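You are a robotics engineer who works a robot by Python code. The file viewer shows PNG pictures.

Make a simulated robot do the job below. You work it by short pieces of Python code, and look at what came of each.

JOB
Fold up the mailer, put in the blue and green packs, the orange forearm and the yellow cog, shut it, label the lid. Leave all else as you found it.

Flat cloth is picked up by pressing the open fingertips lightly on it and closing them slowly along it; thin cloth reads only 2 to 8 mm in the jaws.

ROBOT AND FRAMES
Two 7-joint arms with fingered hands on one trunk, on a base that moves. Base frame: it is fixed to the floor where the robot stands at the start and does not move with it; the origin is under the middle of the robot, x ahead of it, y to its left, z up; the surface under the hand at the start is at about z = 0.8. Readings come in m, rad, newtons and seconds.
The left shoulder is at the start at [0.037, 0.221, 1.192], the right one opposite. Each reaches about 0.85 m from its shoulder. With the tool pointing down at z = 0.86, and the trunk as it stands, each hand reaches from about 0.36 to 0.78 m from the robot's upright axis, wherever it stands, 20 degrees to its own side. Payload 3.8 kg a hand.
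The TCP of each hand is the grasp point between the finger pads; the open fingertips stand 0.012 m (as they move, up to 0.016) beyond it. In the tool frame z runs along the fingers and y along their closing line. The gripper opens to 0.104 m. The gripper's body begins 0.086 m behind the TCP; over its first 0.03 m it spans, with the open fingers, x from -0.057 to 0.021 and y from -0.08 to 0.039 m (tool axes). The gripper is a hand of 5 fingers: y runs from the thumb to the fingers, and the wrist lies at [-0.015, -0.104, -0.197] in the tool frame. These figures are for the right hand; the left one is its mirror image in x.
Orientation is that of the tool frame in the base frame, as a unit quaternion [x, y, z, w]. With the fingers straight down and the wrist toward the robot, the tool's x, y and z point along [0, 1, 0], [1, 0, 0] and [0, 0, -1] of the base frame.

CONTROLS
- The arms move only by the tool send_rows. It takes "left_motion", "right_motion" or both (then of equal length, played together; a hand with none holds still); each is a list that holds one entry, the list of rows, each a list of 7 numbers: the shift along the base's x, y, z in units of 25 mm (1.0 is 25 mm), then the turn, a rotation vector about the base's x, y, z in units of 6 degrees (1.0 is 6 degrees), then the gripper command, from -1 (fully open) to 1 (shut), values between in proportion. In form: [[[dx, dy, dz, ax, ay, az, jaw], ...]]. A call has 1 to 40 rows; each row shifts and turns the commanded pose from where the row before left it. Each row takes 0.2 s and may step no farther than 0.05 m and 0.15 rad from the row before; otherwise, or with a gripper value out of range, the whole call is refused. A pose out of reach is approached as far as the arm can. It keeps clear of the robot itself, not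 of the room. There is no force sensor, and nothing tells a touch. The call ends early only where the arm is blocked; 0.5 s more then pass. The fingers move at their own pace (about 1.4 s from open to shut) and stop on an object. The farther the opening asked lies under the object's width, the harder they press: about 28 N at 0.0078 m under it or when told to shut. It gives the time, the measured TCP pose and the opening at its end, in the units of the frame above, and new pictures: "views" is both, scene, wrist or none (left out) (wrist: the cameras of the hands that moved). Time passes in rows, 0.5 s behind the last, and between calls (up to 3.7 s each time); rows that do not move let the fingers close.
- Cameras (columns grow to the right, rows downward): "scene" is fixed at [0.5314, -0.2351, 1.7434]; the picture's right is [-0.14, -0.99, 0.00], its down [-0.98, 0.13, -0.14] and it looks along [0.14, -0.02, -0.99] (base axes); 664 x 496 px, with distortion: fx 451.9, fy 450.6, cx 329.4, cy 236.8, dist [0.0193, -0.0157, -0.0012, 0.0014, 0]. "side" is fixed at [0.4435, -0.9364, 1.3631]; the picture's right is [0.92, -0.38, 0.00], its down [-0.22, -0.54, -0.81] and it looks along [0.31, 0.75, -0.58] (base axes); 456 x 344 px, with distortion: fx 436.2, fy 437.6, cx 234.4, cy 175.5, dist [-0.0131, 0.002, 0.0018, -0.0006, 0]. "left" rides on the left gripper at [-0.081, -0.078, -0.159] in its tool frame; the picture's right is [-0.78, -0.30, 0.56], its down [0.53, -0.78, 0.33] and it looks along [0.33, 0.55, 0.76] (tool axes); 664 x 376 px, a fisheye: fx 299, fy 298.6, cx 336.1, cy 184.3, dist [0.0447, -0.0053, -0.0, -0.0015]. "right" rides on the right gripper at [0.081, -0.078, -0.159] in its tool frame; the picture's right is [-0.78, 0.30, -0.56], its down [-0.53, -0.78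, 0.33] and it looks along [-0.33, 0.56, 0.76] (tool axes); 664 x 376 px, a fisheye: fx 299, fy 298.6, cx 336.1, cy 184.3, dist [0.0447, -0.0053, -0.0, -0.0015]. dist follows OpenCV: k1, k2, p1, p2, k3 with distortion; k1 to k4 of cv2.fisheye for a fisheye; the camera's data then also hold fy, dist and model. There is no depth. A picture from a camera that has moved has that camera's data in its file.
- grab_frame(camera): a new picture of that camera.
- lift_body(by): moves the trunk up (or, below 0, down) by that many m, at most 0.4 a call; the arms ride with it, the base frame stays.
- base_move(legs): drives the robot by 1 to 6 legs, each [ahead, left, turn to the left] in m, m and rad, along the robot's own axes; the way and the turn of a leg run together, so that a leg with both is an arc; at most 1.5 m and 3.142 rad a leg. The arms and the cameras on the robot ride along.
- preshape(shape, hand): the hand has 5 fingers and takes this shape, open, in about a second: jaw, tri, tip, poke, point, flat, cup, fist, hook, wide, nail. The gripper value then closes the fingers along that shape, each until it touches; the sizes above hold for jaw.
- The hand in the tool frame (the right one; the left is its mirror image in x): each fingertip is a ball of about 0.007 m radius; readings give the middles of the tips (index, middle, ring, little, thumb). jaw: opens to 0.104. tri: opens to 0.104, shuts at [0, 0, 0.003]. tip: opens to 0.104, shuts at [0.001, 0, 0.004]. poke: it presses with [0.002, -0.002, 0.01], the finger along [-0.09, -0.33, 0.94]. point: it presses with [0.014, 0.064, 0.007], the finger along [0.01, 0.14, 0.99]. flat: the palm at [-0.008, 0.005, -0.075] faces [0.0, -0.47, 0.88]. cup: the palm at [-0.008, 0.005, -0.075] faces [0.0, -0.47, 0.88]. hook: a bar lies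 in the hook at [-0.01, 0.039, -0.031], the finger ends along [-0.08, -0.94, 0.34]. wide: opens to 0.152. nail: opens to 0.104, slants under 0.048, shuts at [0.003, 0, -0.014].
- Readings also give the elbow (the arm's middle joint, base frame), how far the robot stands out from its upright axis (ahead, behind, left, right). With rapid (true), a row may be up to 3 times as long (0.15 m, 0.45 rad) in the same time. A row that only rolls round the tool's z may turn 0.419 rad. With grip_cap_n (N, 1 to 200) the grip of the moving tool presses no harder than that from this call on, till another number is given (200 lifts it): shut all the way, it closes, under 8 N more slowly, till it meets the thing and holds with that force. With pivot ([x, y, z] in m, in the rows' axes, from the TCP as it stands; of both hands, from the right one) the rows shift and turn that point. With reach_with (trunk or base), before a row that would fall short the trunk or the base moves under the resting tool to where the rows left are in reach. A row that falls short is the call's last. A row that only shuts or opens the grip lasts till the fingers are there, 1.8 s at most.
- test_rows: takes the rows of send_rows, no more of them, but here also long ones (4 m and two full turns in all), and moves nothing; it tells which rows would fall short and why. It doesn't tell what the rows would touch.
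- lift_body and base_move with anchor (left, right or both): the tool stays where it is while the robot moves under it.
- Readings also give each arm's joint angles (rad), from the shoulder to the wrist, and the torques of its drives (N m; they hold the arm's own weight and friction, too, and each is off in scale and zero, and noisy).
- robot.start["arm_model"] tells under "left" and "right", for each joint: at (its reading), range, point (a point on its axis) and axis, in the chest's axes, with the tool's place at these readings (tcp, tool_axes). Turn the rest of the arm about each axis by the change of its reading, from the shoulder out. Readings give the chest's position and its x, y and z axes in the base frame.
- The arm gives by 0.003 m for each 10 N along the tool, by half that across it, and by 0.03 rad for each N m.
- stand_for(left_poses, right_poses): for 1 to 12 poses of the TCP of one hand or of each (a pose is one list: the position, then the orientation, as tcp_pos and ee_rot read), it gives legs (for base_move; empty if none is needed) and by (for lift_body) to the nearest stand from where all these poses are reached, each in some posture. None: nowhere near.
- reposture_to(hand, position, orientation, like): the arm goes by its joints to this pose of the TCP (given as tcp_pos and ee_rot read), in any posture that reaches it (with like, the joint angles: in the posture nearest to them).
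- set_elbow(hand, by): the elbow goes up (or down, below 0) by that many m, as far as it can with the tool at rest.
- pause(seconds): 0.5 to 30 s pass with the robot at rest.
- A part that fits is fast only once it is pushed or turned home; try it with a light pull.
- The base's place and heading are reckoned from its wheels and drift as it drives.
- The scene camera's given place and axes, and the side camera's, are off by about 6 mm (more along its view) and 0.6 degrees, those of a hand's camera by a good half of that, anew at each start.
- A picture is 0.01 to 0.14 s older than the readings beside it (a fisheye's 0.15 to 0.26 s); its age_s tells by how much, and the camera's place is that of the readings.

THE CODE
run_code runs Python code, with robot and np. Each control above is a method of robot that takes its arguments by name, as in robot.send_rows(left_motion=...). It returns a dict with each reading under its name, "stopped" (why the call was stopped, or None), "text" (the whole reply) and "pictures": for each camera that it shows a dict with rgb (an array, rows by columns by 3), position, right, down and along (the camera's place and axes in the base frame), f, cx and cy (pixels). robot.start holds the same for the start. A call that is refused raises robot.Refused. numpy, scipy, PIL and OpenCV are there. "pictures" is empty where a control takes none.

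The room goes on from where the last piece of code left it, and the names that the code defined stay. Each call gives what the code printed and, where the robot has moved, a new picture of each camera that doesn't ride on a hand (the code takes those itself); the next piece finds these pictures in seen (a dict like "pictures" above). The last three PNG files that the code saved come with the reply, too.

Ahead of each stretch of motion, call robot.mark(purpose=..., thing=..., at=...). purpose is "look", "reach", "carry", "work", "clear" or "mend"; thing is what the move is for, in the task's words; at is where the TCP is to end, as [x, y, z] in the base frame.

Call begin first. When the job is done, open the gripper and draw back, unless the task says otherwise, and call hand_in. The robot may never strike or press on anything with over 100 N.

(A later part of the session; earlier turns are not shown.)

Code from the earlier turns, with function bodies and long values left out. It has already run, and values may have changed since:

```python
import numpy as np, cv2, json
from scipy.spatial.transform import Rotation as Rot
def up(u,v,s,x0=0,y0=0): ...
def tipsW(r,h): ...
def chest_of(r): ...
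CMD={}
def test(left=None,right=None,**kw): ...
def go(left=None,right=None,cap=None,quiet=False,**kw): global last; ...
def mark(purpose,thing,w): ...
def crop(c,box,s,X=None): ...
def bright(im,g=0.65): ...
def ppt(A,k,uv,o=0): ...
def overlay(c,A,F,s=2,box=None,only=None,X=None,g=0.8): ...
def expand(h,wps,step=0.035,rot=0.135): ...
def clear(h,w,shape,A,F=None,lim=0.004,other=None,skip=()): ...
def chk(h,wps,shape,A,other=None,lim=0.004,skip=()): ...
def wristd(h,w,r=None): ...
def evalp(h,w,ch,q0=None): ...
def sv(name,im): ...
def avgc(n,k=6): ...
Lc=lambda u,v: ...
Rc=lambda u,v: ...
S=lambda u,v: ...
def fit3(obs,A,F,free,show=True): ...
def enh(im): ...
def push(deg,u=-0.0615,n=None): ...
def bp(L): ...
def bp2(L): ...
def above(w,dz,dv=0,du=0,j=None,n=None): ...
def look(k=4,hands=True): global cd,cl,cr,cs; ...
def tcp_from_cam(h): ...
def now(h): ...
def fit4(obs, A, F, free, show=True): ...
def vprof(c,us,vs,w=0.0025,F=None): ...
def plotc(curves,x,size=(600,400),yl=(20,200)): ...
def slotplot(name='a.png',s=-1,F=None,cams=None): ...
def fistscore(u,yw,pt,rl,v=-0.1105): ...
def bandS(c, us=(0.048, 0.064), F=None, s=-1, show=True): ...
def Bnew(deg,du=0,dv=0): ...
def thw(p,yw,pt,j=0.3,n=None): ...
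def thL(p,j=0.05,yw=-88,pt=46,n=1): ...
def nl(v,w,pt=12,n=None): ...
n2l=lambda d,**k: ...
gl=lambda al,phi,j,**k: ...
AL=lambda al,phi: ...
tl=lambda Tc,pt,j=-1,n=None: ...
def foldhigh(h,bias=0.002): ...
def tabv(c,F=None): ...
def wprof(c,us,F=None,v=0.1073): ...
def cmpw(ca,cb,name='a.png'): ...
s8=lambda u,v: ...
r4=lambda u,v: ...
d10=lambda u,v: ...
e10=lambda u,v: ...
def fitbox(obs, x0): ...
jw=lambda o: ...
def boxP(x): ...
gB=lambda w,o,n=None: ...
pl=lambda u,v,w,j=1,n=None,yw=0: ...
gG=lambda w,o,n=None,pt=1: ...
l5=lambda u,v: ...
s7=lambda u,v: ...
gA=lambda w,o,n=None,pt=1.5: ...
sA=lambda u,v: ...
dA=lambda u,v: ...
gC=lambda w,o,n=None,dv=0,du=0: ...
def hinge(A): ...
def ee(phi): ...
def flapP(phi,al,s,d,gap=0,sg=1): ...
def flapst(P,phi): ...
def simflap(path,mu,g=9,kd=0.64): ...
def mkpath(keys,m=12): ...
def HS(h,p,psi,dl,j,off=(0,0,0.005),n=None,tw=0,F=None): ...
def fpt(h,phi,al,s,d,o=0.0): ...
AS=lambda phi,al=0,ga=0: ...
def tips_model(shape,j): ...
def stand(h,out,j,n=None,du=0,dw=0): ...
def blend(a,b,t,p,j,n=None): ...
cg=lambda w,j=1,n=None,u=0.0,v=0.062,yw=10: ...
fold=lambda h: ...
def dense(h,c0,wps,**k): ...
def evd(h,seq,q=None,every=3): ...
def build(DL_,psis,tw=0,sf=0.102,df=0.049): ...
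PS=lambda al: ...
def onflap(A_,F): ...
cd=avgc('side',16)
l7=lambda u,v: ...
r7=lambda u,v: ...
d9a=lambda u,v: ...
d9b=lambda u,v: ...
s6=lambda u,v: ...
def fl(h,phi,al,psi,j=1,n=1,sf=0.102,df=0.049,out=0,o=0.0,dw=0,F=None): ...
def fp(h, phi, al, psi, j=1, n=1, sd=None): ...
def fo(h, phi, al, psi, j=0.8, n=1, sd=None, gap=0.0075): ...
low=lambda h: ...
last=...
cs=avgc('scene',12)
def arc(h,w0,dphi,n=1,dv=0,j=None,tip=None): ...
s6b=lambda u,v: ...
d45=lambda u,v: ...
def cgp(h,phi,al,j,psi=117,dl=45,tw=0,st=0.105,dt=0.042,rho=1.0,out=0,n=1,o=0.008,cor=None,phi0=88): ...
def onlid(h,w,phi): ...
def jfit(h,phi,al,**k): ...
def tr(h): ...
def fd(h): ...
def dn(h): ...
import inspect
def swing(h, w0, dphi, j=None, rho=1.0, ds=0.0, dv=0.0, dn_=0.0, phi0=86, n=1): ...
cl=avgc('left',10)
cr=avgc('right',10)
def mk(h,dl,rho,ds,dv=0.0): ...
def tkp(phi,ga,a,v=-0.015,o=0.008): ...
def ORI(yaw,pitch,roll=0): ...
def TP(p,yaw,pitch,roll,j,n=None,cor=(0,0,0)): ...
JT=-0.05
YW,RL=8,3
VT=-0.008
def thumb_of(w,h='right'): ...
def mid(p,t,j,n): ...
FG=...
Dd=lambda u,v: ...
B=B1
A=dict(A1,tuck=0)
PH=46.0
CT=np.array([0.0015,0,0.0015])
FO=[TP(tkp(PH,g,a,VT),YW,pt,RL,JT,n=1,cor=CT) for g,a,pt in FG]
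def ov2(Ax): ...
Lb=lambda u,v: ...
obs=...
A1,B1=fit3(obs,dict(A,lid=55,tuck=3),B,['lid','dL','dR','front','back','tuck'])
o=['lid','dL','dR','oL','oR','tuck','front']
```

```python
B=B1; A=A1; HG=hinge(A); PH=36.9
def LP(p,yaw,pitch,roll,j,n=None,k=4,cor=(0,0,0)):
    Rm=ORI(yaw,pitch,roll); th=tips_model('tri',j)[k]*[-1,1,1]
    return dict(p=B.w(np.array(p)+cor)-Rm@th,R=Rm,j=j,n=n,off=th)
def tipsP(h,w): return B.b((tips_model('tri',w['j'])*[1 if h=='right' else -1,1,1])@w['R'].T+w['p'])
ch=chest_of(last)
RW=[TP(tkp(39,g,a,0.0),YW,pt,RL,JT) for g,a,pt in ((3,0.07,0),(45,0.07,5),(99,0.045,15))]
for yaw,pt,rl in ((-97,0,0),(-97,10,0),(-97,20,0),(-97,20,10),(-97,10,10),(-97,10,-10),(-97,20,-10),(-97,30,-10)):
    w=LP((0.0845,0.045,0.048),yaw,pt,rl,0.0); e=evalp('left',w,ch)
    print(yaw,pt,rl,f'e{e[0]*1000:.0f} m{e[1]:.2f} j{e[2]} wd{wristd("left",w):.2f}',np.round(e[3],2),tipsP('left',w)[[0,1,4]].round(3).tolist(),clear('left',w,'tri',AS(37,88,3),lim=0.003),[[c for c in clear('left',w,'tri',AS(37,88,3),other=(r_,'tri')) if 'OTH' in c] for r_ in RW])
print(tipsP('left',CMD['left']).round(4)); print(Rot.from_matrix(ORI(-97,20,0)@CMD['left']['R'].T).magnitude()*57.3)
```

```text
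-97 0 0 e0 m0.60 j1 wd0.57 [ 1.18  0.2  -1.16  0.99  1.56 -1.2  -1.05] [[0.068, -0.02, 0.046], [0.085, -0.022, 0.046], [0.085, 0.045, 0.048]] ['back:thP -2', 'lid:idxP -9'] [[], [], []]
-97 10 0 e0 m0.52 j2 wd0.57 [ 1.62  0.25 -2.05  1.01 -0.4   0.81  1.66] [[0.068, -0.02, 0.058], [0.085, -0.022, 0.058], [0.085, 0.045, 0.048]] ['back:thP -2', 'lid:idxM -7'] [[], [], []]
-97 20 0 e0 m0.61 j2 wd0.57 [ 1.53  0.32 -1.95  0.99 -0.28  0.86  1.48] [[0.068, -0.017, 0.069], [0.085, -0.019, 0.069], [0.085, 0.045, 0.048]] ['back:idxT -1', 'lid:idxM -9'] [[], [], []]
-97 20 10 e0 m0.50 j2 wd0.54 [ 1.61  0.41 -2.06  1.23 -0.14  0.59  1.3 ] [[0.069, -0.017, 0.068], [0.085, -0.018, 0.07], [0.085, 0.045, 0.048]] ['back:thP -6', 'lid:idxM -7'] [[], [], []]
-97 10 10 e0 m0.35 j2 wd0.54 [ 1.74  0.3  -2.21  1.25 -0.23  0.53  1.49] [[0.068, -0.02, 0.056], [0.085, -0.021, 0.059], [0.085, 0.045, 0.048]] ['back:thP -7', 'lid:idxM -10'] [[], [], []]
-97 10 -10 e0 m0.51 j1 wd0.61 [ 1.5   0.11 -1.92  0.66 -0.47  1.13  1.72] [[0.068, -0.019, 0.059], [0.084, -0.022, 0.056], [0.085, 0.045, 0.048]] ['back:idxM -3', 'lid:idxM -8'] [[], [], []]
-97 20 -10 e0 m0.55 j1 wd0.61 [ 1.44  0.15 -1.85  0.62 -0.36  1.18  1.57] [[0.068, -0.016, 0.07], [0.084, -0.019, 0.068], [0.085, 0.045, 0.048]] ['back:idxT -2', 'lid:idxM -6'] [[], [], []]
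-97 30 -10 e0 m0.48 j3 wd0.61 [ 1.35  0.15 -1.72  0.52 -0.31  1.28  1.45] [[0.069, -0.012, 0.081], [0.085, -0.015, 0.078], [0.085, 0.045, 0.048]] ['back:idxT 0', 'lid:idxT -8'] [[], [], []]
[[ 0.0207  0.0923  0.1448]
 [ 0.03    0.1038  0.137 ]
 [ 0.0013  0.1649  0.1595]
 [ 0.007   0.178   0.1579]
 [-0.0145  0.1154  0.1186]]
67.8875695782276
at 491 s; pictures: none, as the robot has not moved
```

```python
c0=dict(CMD['left']); JL=0.1
wb=LP((0.0855,0.042,0.046),-82,15,-7,JL,n=1)
print(tipsP('left',wb)[[0,1,4]].round(4).tolist(),clear('left',wb,'tri',AS(37,88,3),lim=0.006),wristd('left',wb))
def midL(p,t,j,n):
    Rm=Rot.from_rotvec(Rot.from_matrix(wb['R']@c0['R'].T).as_rotvec()*t).as_matrix()@c0['R']; th=tips_model('tri',j)[4]*[-1,1,1]
    return dict(p=B.w(p)-Rm@th,R=Rm,j=j,n=n,off=th)
TL=[midL((-0.002,0.130,0.126),0.06,c0['j'],1),midL((0.040,0.130,0.128),0.33,0.3,2),midL((0.088,0.095,0.112),0.7,0.2,3),midL((0.102,0.052,0.072),0.95,JL,2),midL((0.099,0.042,0.049),1.0,JL,1),above(wb,0,0,0.004,JL,1)]
chk('left',TL,'tri',AS(37,88,3),other=(CMD['right'],'tri'),lim=0.008)
q=evd('left',expand('left',TL),every=1)
test(TL,None)
```

```text
[[0.0852, -0.0183, 0.061], [0.1017, -0.0166, 0.0591], [0.0855, 0.042, 0.046]] ['back:thP -1', 'lid:thP -0'] 0.5666898853148391
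9 ['back:thP 3', 'lid:thP 4']
0 0 m0.43 j3 dq0.00 [ 0.69  1.1  -0.99  2.09  0.88 -0.24  0.68] [-0.3   0.54  0.27]
1 0 m0.55 j3 dq0.64 [ 0.76  1.02 -0.97  1.96  1.45 -0.34  0.04] [-0.28  0.53  0.27]
2 0 m0.69 j3 dq0.31 [ 0.69  0.85 -0.77  1.82  1.59 -0.6  -0.27] [-0.27  0.5   0.23]
3 0 m0.82 j3 dq0.15 [ 0.76  0.74 -0.77  1.69  1.62 -0.74 -0.42] [-0.25  0.47  0.23]
4 0 m0.97 j3 dq0.14 [ 0.85  0.63 -0.8   1.54  1.65 -0.86 -0.55] [-0.22  0.45  0.23]
5 0 m0.92 j1 dq0.16 [ 0.93  0.52 -0.81  1.38  1.65 -0.98 -0.68] [-0.2   0.42  0.23]
6 0 m0.79 j1 dq0.16 [ 0.98  0.39 -0.83  1.23  1.63 -1.06 -0.81] [-0.18  0.38  0.23]
7 0 m0.65 j1 dq0.19 [ 1.02  0.25 -0.82  1.04  1.57 -1.14 -0.95] [-0.17  0.34  0.24]
8 0 m0.59 j1 dq0.08 [ 1.01  0.19 -0.82  0.96  1.54 -1.15 -1.03] [-0.17  0.32  0.23]
9 0 m0.61 j1 dq0.07 [ 0.98  0.21 -0.82  1.02  1.53 -1.14 -1.  ] [-0.18  0.33  0.23]
10 rows: every row is in reach
left fingertips at the last pose, as now bent (base frame): [[0.693, -0.394, 0.859], [0.711, -0.396, 0.857], [0.737, -0.353, 0.905], [0.75, -0.351, 0.909], [0.705, -0.348, 0.847]]
at 491 s; pictures: scene, side
```

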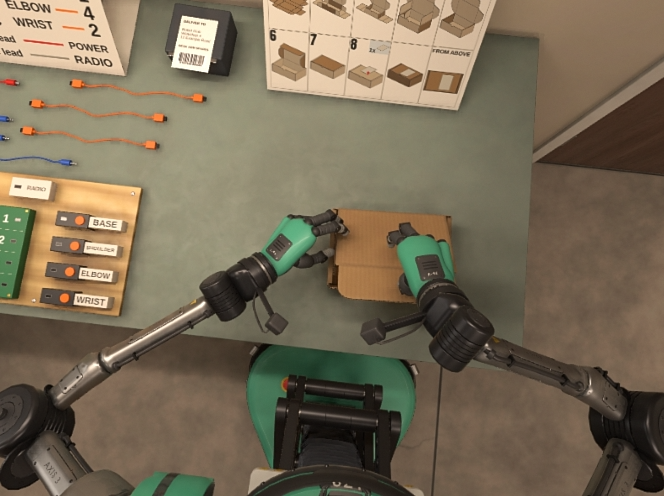

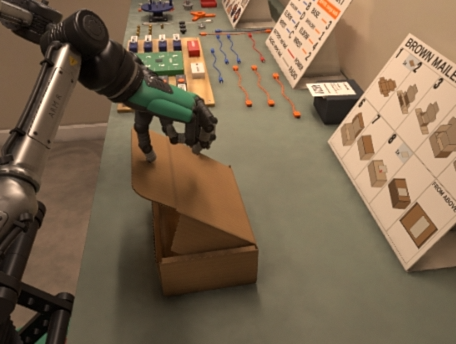

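```python
wb=LP((0.0855,0.036,0.048),-82,15,-9,JL,n=1)
TL=[midL((-0.002,0.131,0.126),0.08,c0['j'],2),midL((0.040,0.131,0.130),0.33,0.3,3),midL((0.088,0.095,0.114),0.7,0.2,3),midL((0.102,0.048,0.074),0.95,JL,2),midL((0.099,0.036,0.051),1.0,JL,1),above(wb,0,0,0.004,JL,1)]
chk('left',TL,'tri',AS(37,88,3),other=(CMD['right'],'tri'),lim=0.004)
CT=np.array([0.001,0,0.001])
r0=dict(CMD['right'],n=5); r1=TP(tkp(39,2,0.066,-0.002),YW-2,0,RL,JT,n=7,cor=CT)
mark('mend','back wall of the mailer, held while the tuck is folded',TL[-1])
go(TL,[r0,r1],cap=30)
look(4)
ov2(AS(39,88,2))
```

```text
t 494.1 12 rows
left tri tcp [0.093  0.0054 0.0601] ypr [-84.6  15.2  -8.6] err mm [-1.1 -1.3  0.6] deg [-0.  -0.1 -0.2] w 0.0456
   idx [ 0.088  -0.025   0.0654] mid [ 0.1049 -0.0235  0.0628] thumb [0.0896 0.0345 0.0486] | tool idx [-0.0086, 0.0298, 0.0039] th [0.0011, -0.0313, 0.0034]
   q [1.688, 0.173, -2.323, 0.951, 0.134, 0.756, 1.581] tau [17.91, 1.44, 4.78, -4.33, 0.53, -0.09, 0.06] elbow [-0.12  0.32  0.38]
right tri tcp [-0.0498  0.0023  0.2157] ypr [6.2 0.1 3.3] err mm [-1.   0.8 -1.7] deg [ 0.3 -0.1  0.2] w 0.054
   idx [-0.0168  0.0149  0.2123] mid [-0.0143 -0.0022  0.2117] thumb [-0.0868 -0.0016  0.2123] | tool idx [0.0087, 0.0342, 0.004] th [-0.0001, -0.0372, 0.0033]
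   q [1.084, 0.721, -0.958, 2.32, 0.773, -1.696, 1.114] tau [10.37, 0.86, 5.19, 0.95, -0.46, 0.34, -0.09] elbow [-0.24 -0.33  0.28]
at 494 s; pictures: scene, side, a.png, c.png, b.png
```

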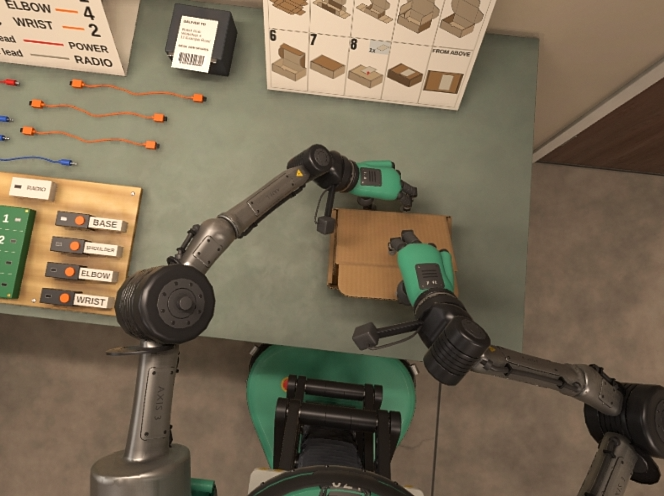

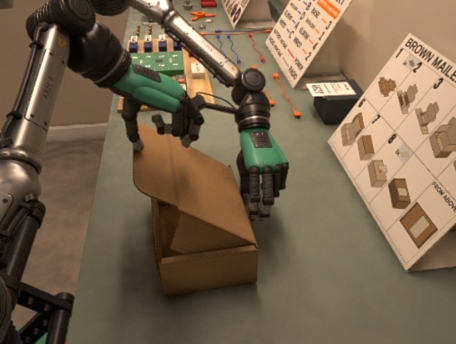

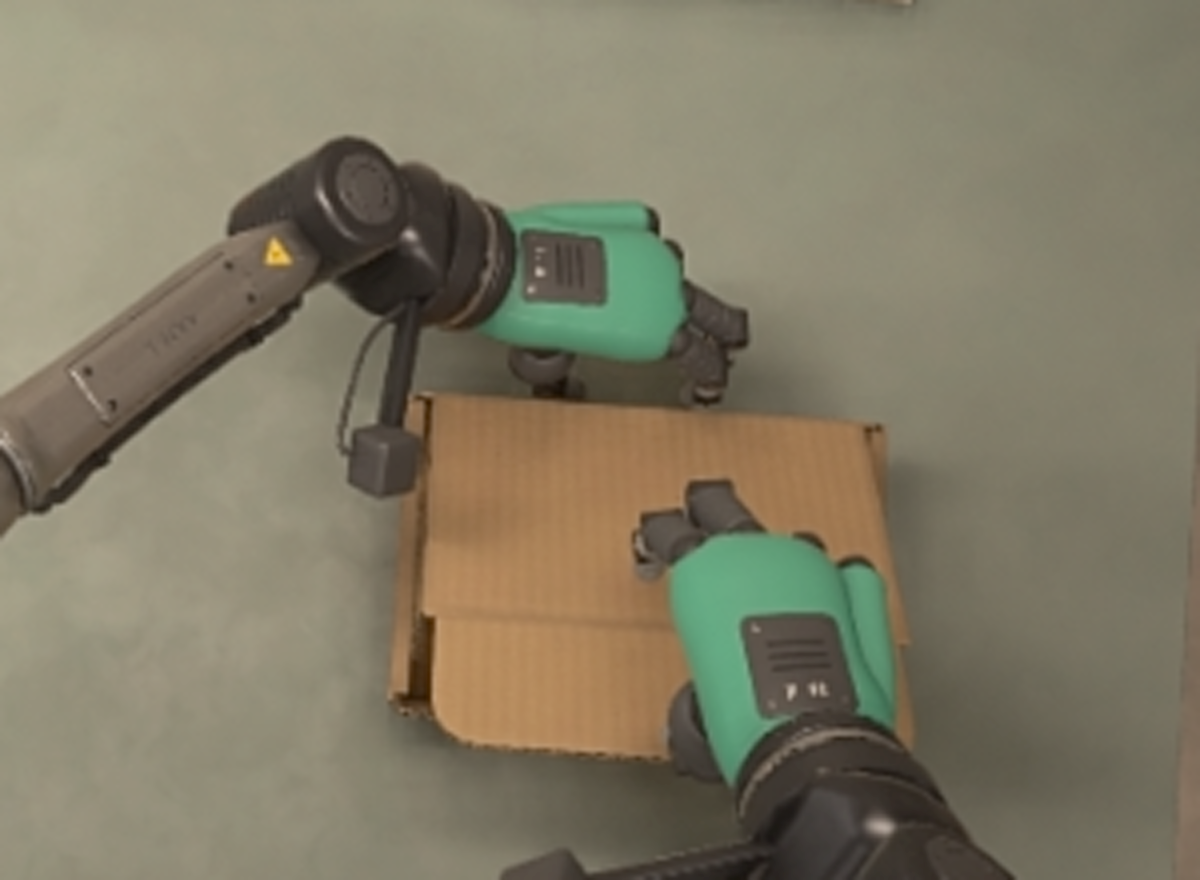

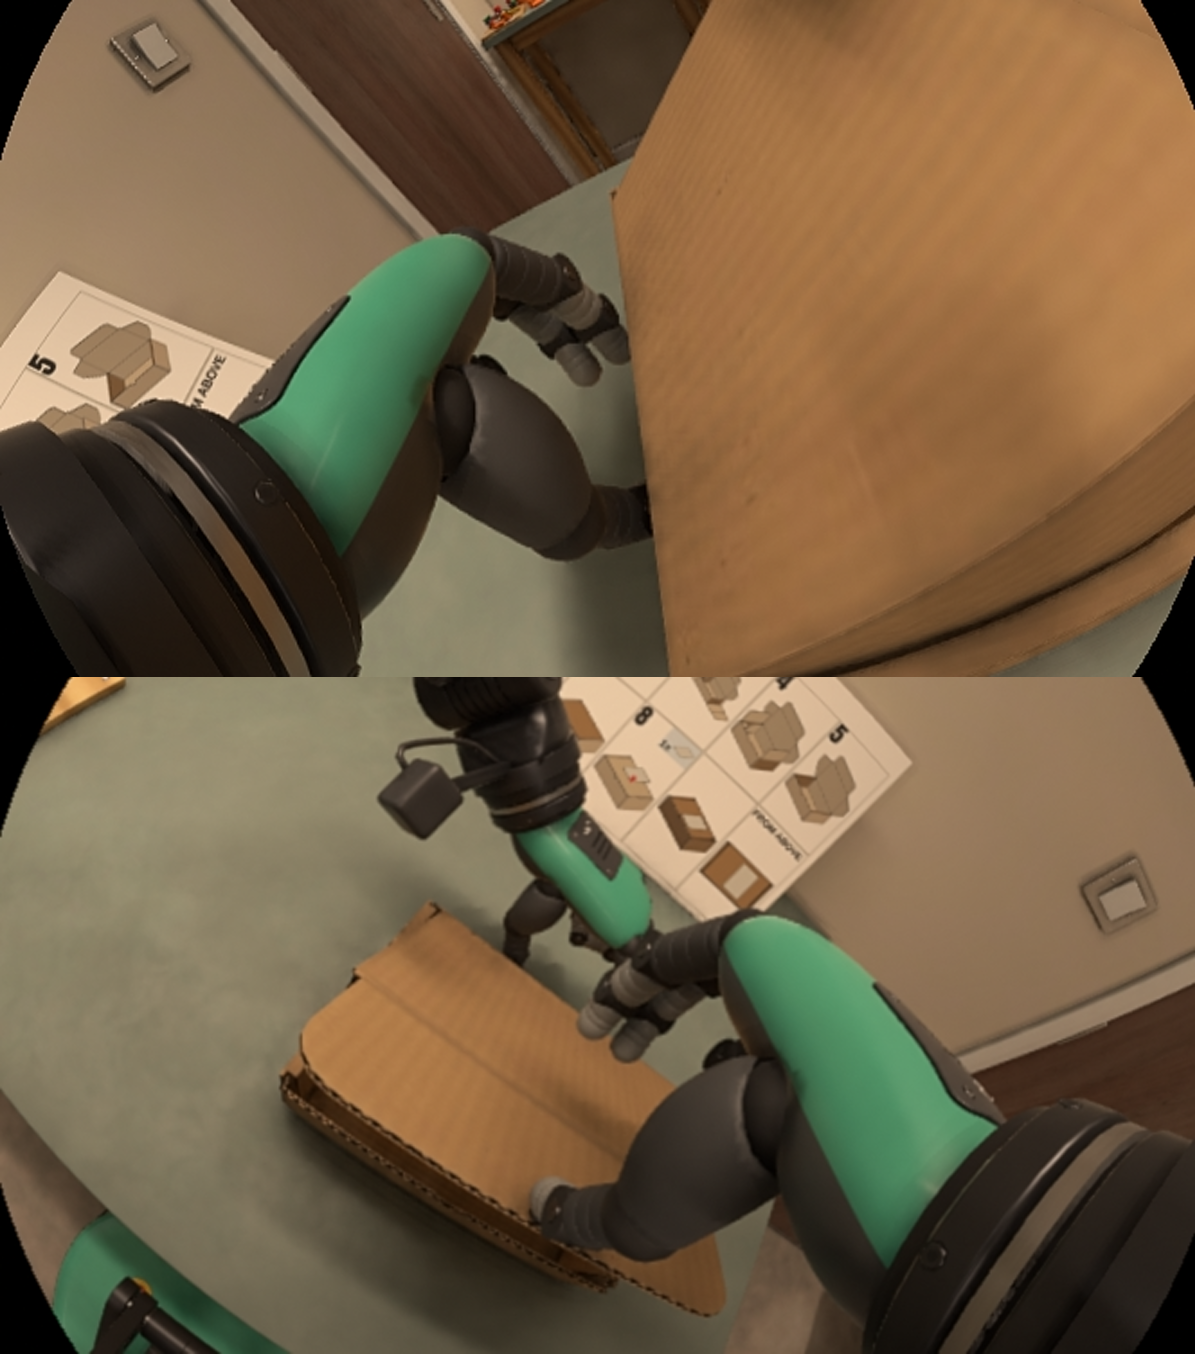

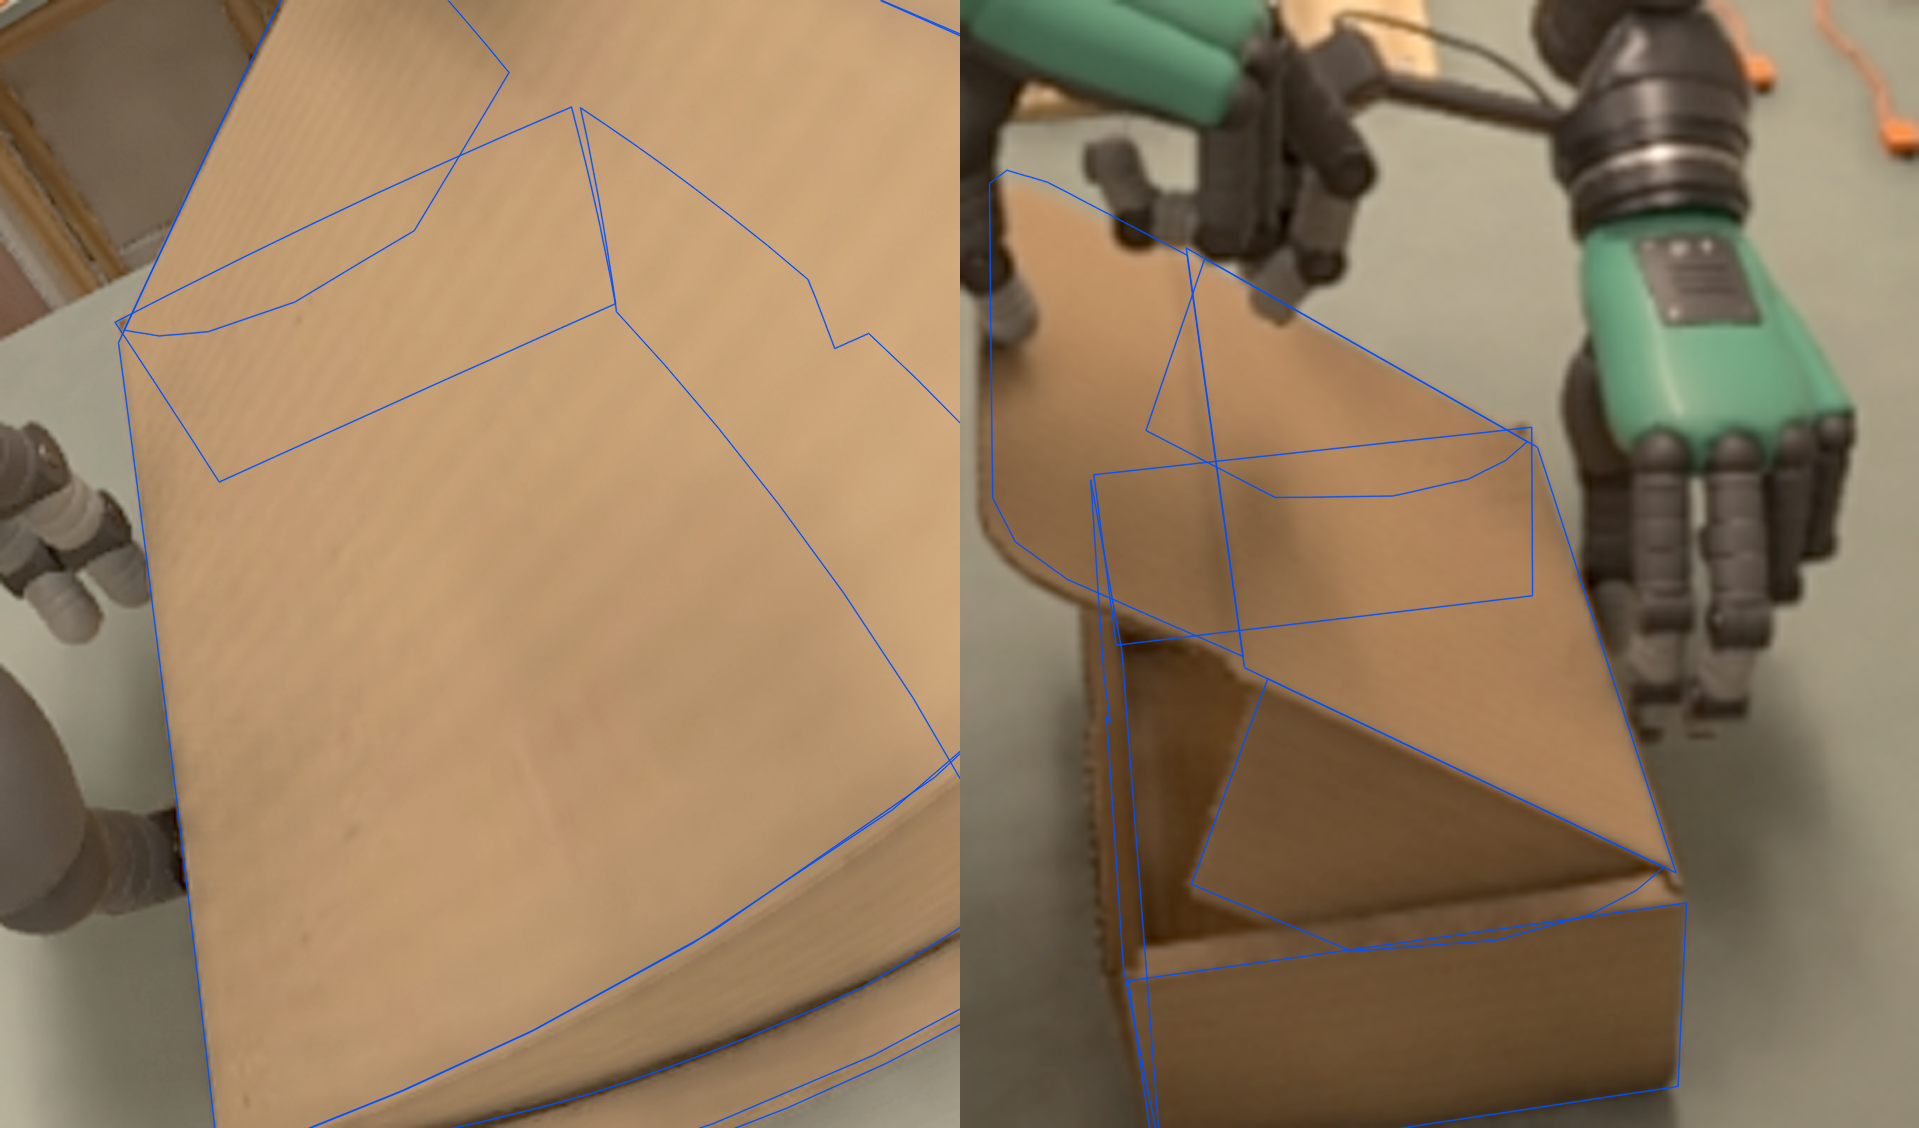

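```python
cr=avgc('right',10); cd=avgc('side',10)
T=tipsW(last,'right'); print(B.b(T[4]))
bx=(230,240,370,350); im=bright(crop(cr,bx,9),0.7).copy()
Ax=AS(38.3,88,2)
im2=overlay(cr,Ax,B,9,bx,only=['tuck'],X=T[[4]],g=0.7)
sv('a.png',im2)
sv('b.png',overlay(cd,Ax,B,10,(110,115,200,215),only=['tuck'],X=T[[4,0]],g=0.7))
print(B.b(np.array(cr['position'])))
```

```text
[-0.0868 -0.0016  0.2123]
[-0.1337  0.0616  0.3755]
at 494 s; pictures: a.png, b.png
```

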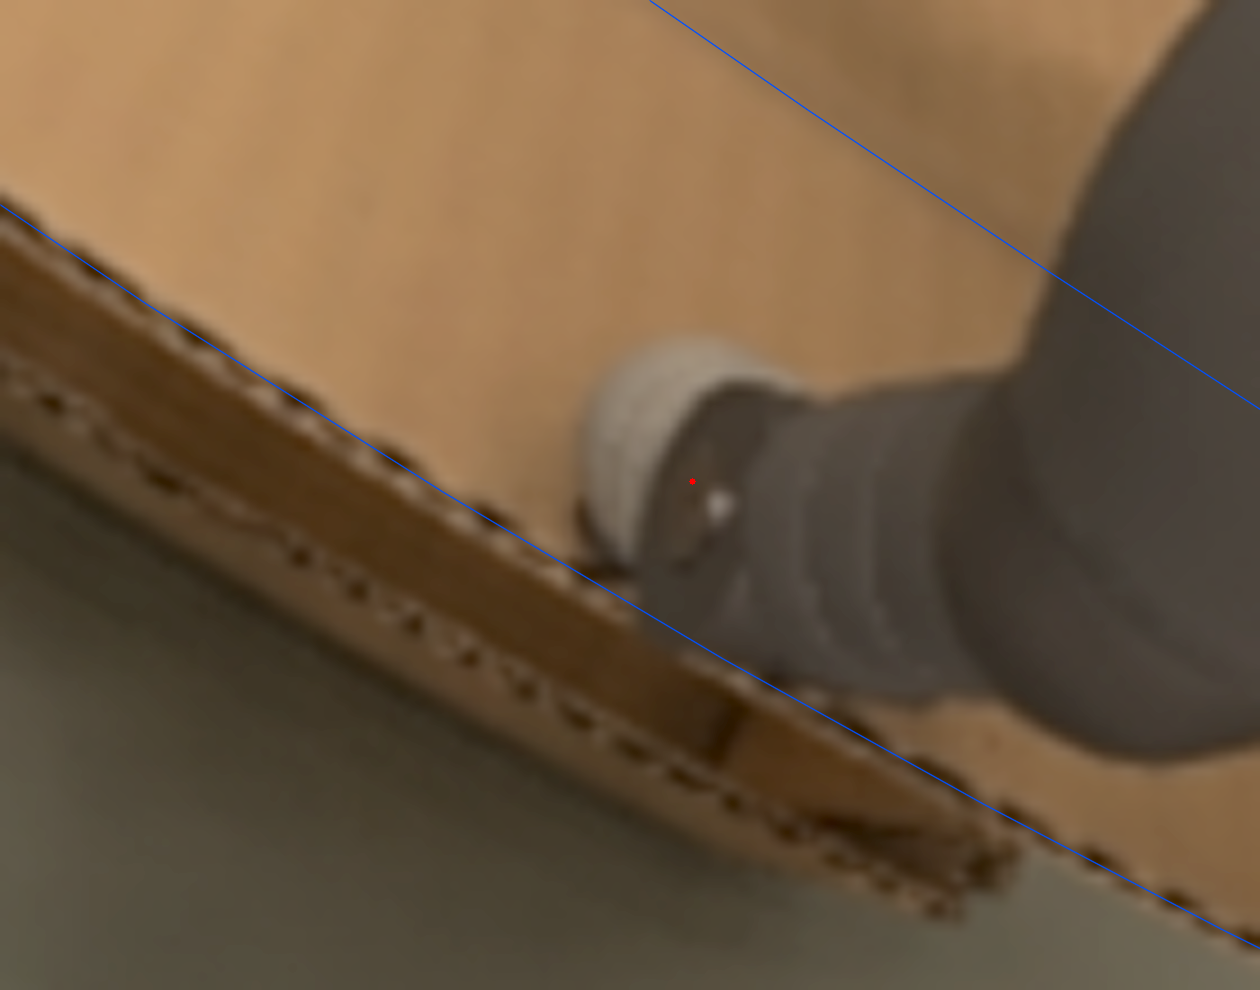

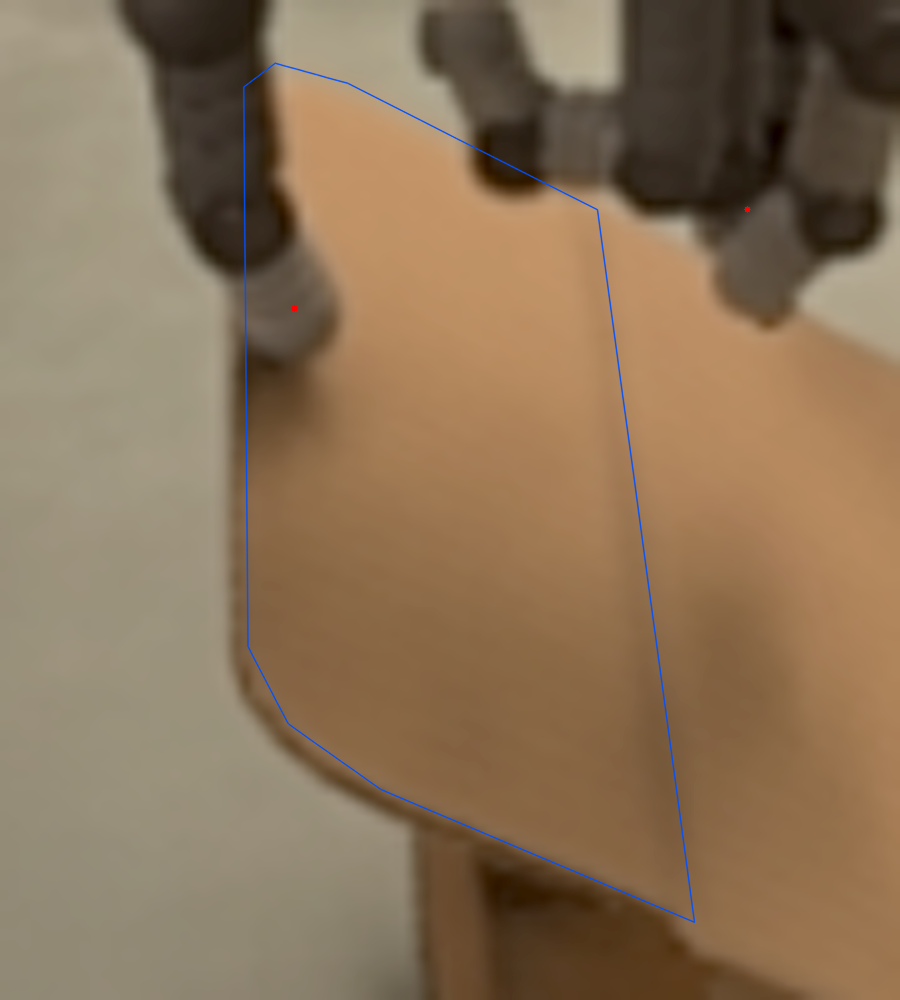

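```python
r0=dict(CMD['right']); l0=dict(CMD['left'])
Rw=[above(r0,0.003,0,-0.007,n=1),above(r0,0.0012,0,-0.0135,n=1)]
Lw=[above(l0,0,0,-0.003,n=2)]
mark('mend','edge of the front tuck',Rw[-1])
go(Lw,Rw,cap=30)
cr=avgc('right',10); cd=avgc('side',10)
T=tipsW(last,'right')
sv('a.png',overlay(cr,Ax,B,9,(230,240,370,350),only=['tuck'],X=T[[4]],g=0.7))
sv('b.png',overlay(cd,Ax,B,10,(110,115,200,215),only=['tuck'],X=T[[4,0]],g=0.7))
```

```text
t 495.2 2 rows
left tri tcp [0.0901 0.0067 0.0583] ypr [-84.6  15.2  -8.7] err mm [-1.1  0.  -1.2] deg [-0.1 -0.  -0.2] w 0.0456
   idx [ 0.0851 -0.0237  0.0636] mid [ 0.102  -0.0222  0.061 ] thumb [0.0867 0.0358 0.0468] | tool idx [-0.0086, 0.0298, 0.0039] th [0.0011, -0.0313, 0.0034]
   q [1.682, 0.201, -2.281, 0.981, 0.073, 0.74, 1.607] tau [17.88, 1.19, 5.27, -4.39, 0.51, 0.06, 0.07] elbow [-0.12  0.32  0.38]
right tri tcp [-0.0638  0.0019  0.2172] ypr [6.2 0.2 3.4] err mm [-1.5  0.3 -1.4] deg [ 0.4 -0.1  0.2] w 0.0541
   idx [-0.0308  0.0144  0.2138] mid [-0.0283 -0.0026  0.2132] thumb [-0.1008 -0.002   0.2138] | tool idx [0.0087, 0.0342, 0.004] th [-0.0001, -0.0372, 0.0033]
   q [1.077, 0.731, -0.953, 2.368, 0.778, -1.721, 1.14] tau [10.36, 1.05, 5.04, 0.92, -0.49, 0.23, -0.08] elbow [-0.24 -0.33  0.28]
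at 495 s; pictures: scene, side, a.png, b.png
```

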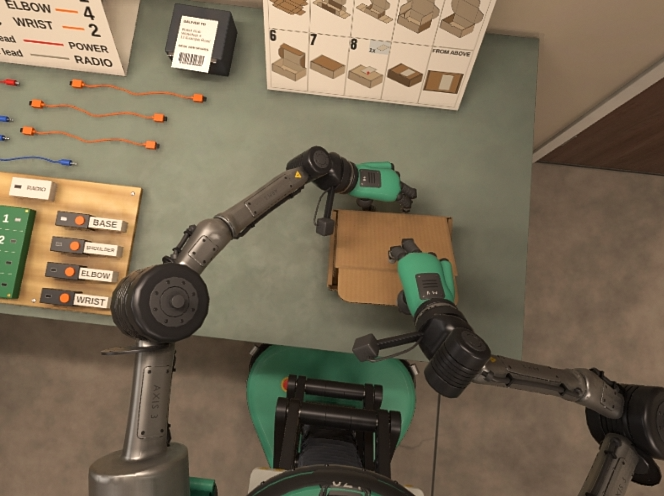

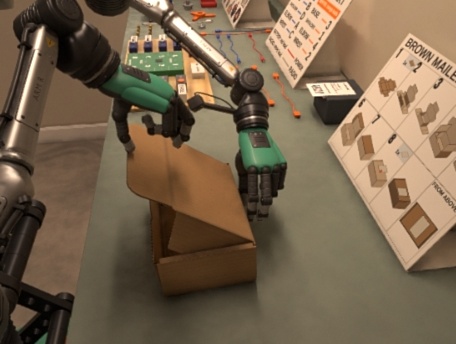

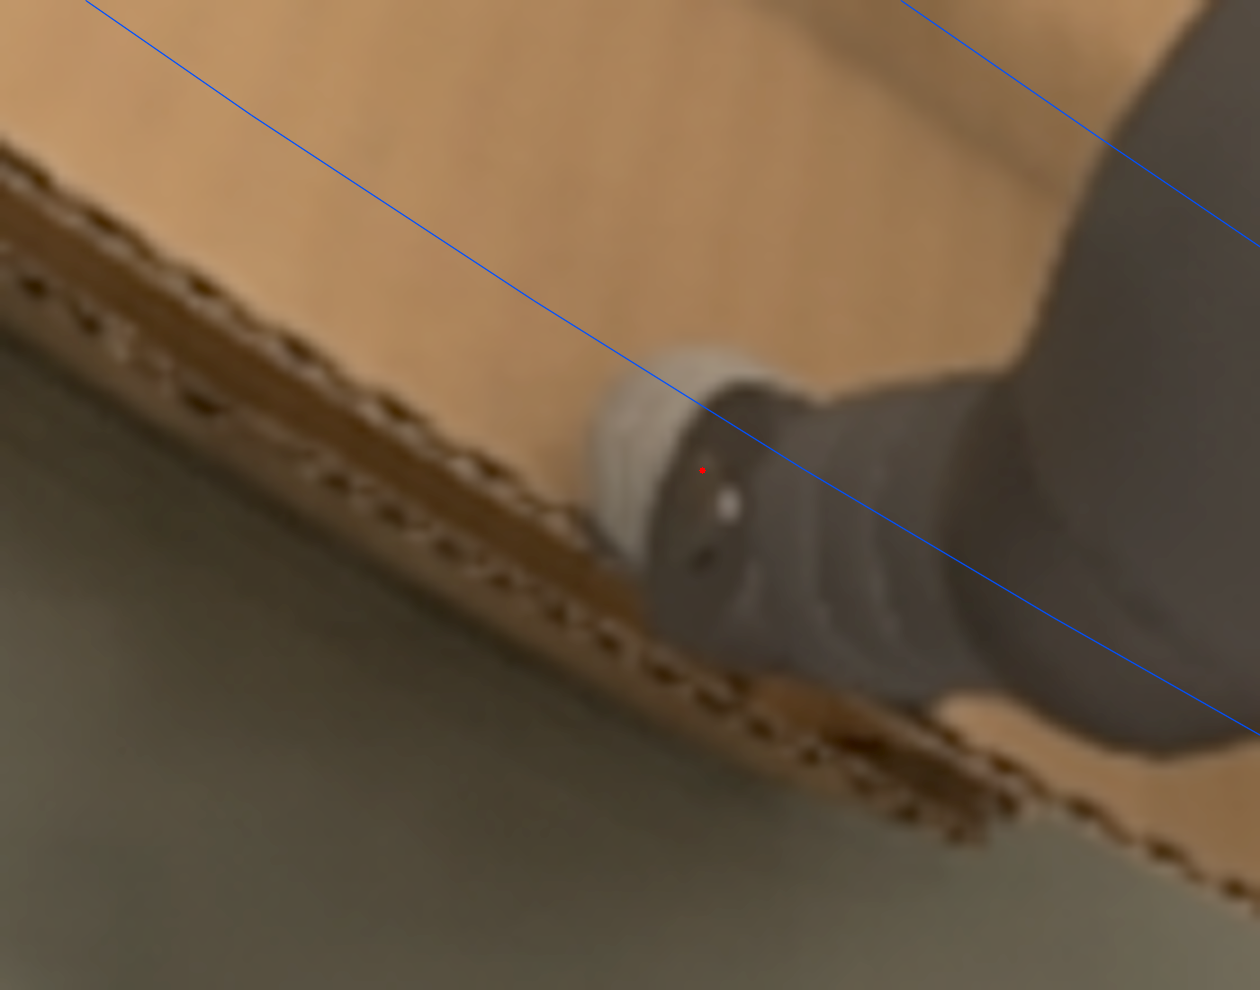

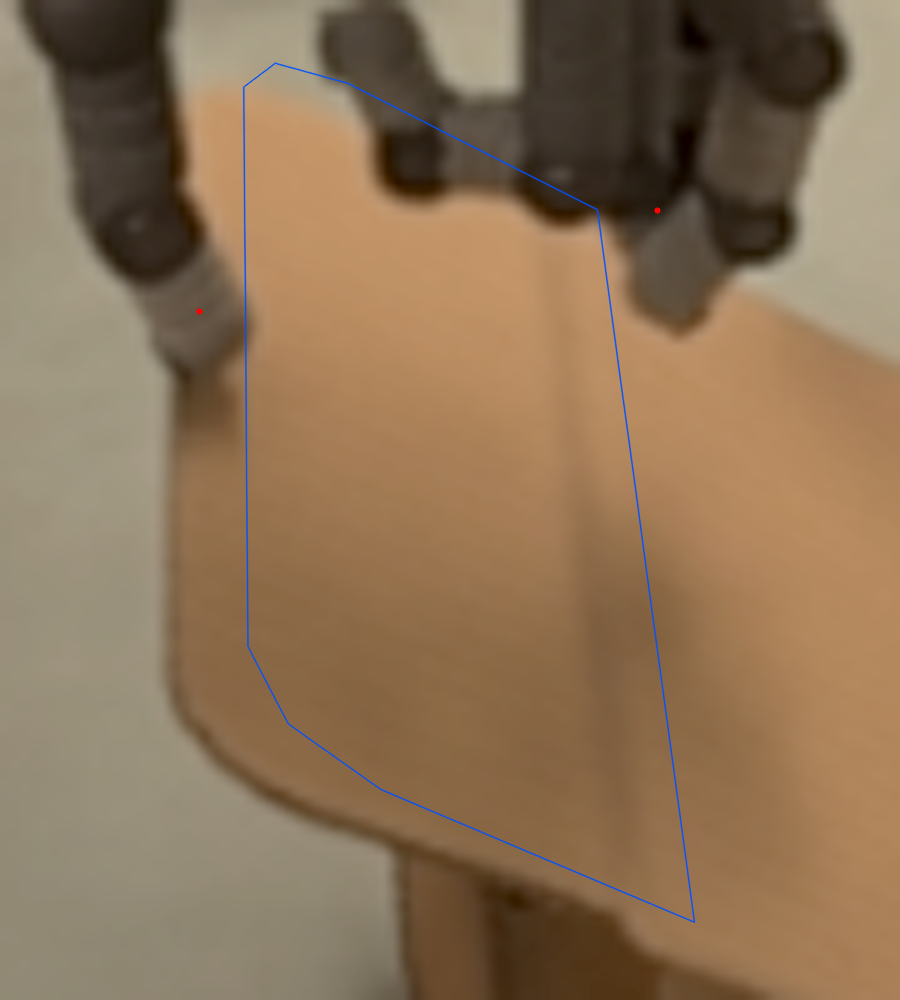

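```python
look(6)
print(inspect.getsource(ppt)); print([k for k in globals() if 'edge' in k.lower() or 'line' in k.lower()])
sv('a.png',overlay(cs,Ax,B,6,(310,190,480,320),only=['tuck','lid','oL','oR']))
sv('b.png',overlay(cd,Ax,B,6,(110,115,280,305),only=['tuck','lid','oR','dR'],g=0.7))
sv('c.png',overlay(cr,Ax,B,4,(130,100,420,376),only=['tuck','lid','front'],g=0.7))
```

```text
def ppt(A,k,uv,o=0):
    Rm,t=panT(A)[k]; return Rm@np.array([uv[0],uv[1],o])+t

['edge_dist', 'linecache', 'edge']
at 495 s; pictures: a.png, b.png, c.png
```

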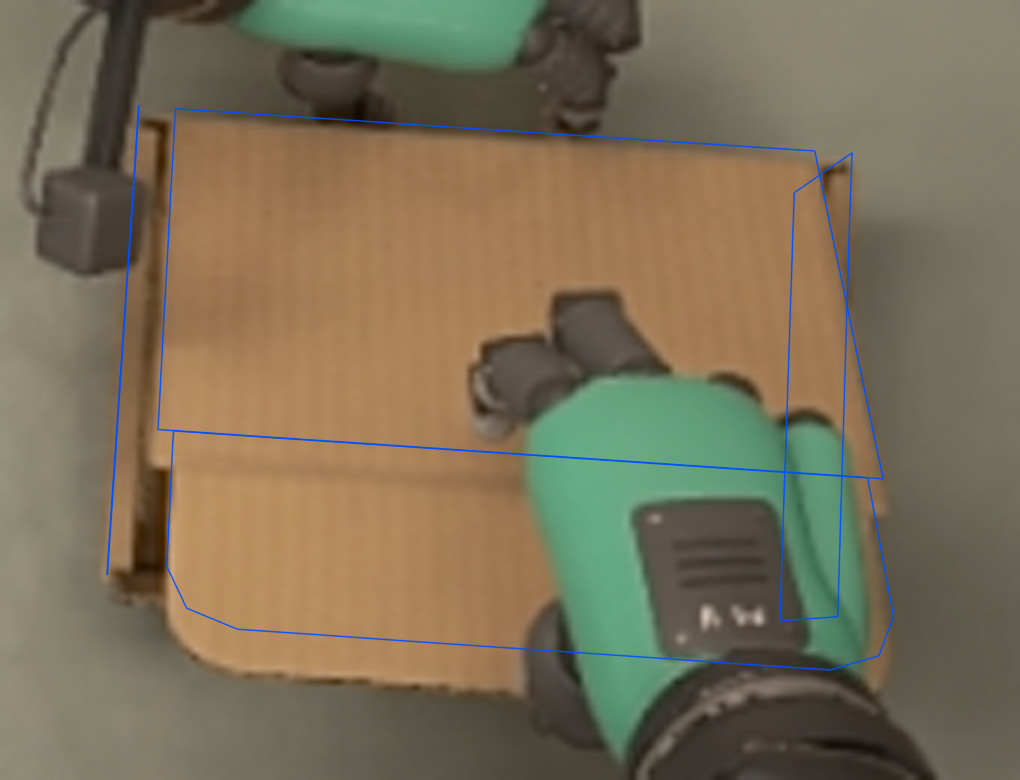

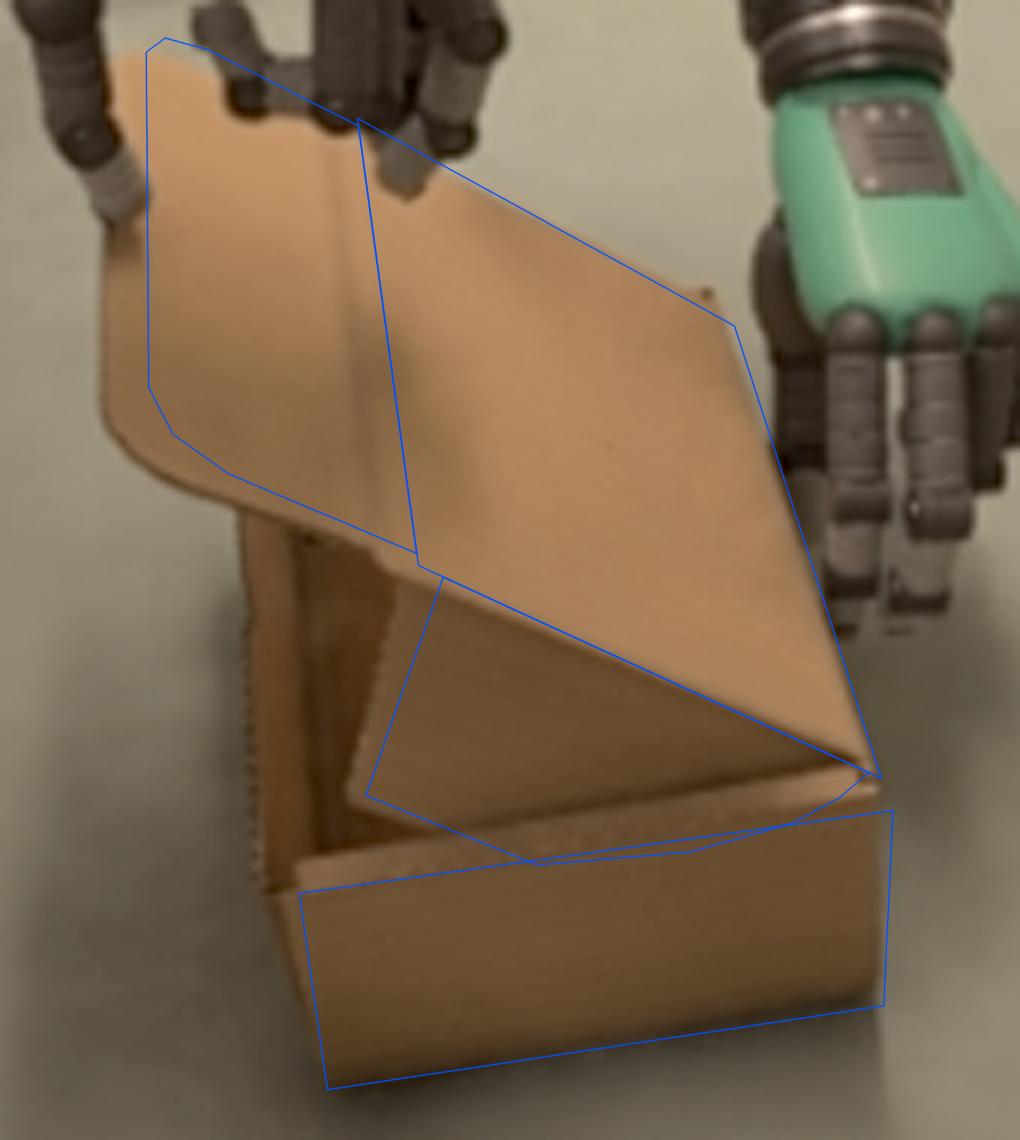

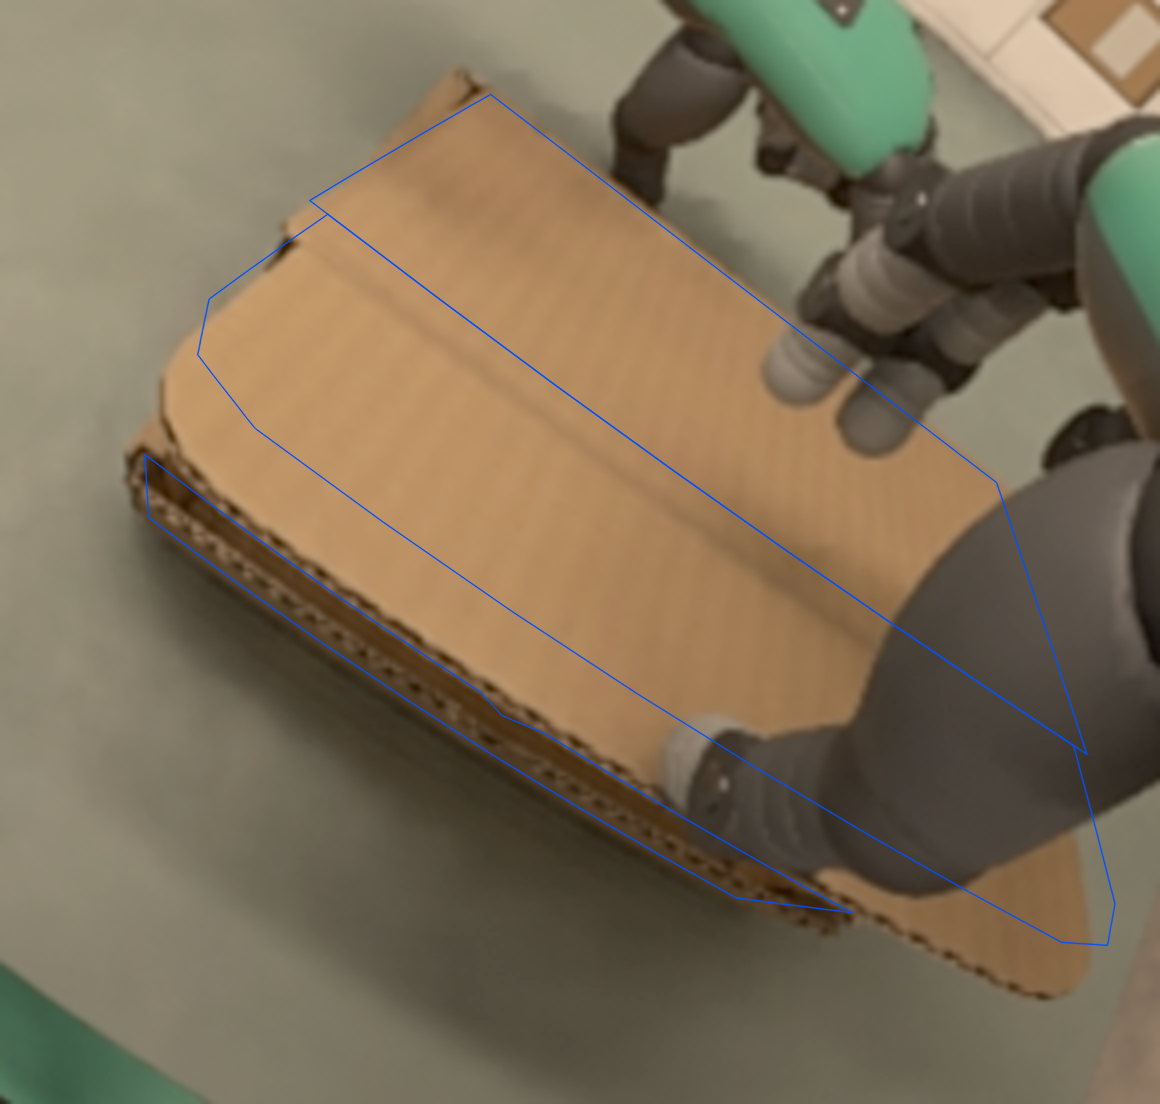

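```python
r0=dict(CMD['right']); th0=B.b(tipsW(last,'right')[4]); print(th0)
tgt=np.array([-0.0935,th0[1],0.2225]); d=tgt-th0; print(d)
Rw=[above(r0,0.005,0,0.008,n=1),above(r0,d[2],0,d[0],n=1)]
mark('mend','edge of the front tuck',Rw[-1])
go(None,Rw,cap=30)
cr=avgc('right',10); cd=avgc('side',10); cs=avgc('scene',6)
T=tipsW(last,'right'); Ax=AS(40,88,1.5)
sv('a.png',overlay(cr,Ax,B,9,(230,240,370,350),only=['tuck'],X=T[[4]],g=0.7))
sv('b.png',overlay(cd,Ax,B,6,(110,115,280,305),only=['tuck','lid','oR','dR'],X=T[[4]],g=0.7))
sv('c.png',overlay(cs,Ax,B,6,(310,190,480,320),only=['tuck','lid','oL','oR']))
```

```text
[-0.1008 -0.002   0.2138]
[0.0073 0.     0.0087]
t 496.1 2 rows
right tri tcp [-0.0575  0.0018  0.226 ] ypr [6.4 0.2 3.4] err mm [-2.5  0.2 -1.3] deg [ 0.4 -0.1  0.4] w 0.054
   idx [-0.0245  0.0144  0.2226] mid [-0.022  -0.0026  0.222 ] thumb [-0.0922 -0.0017  0.2226] | tool idx [0.0087, 0.0342, 0.004] th [0.0002, -0.0349, 0.0033]
   q [1.098, 0.716, -0.937, 2.344, 0.801, -1.731, 1.122] tau [10.96, 2.09, 5.73, 1.21, -0.67, 0.35, 0.0] elbow [-0.23 -0.33  0.28]
at 496 s; pictures: scene, side, a.png, b.png, c.png
```

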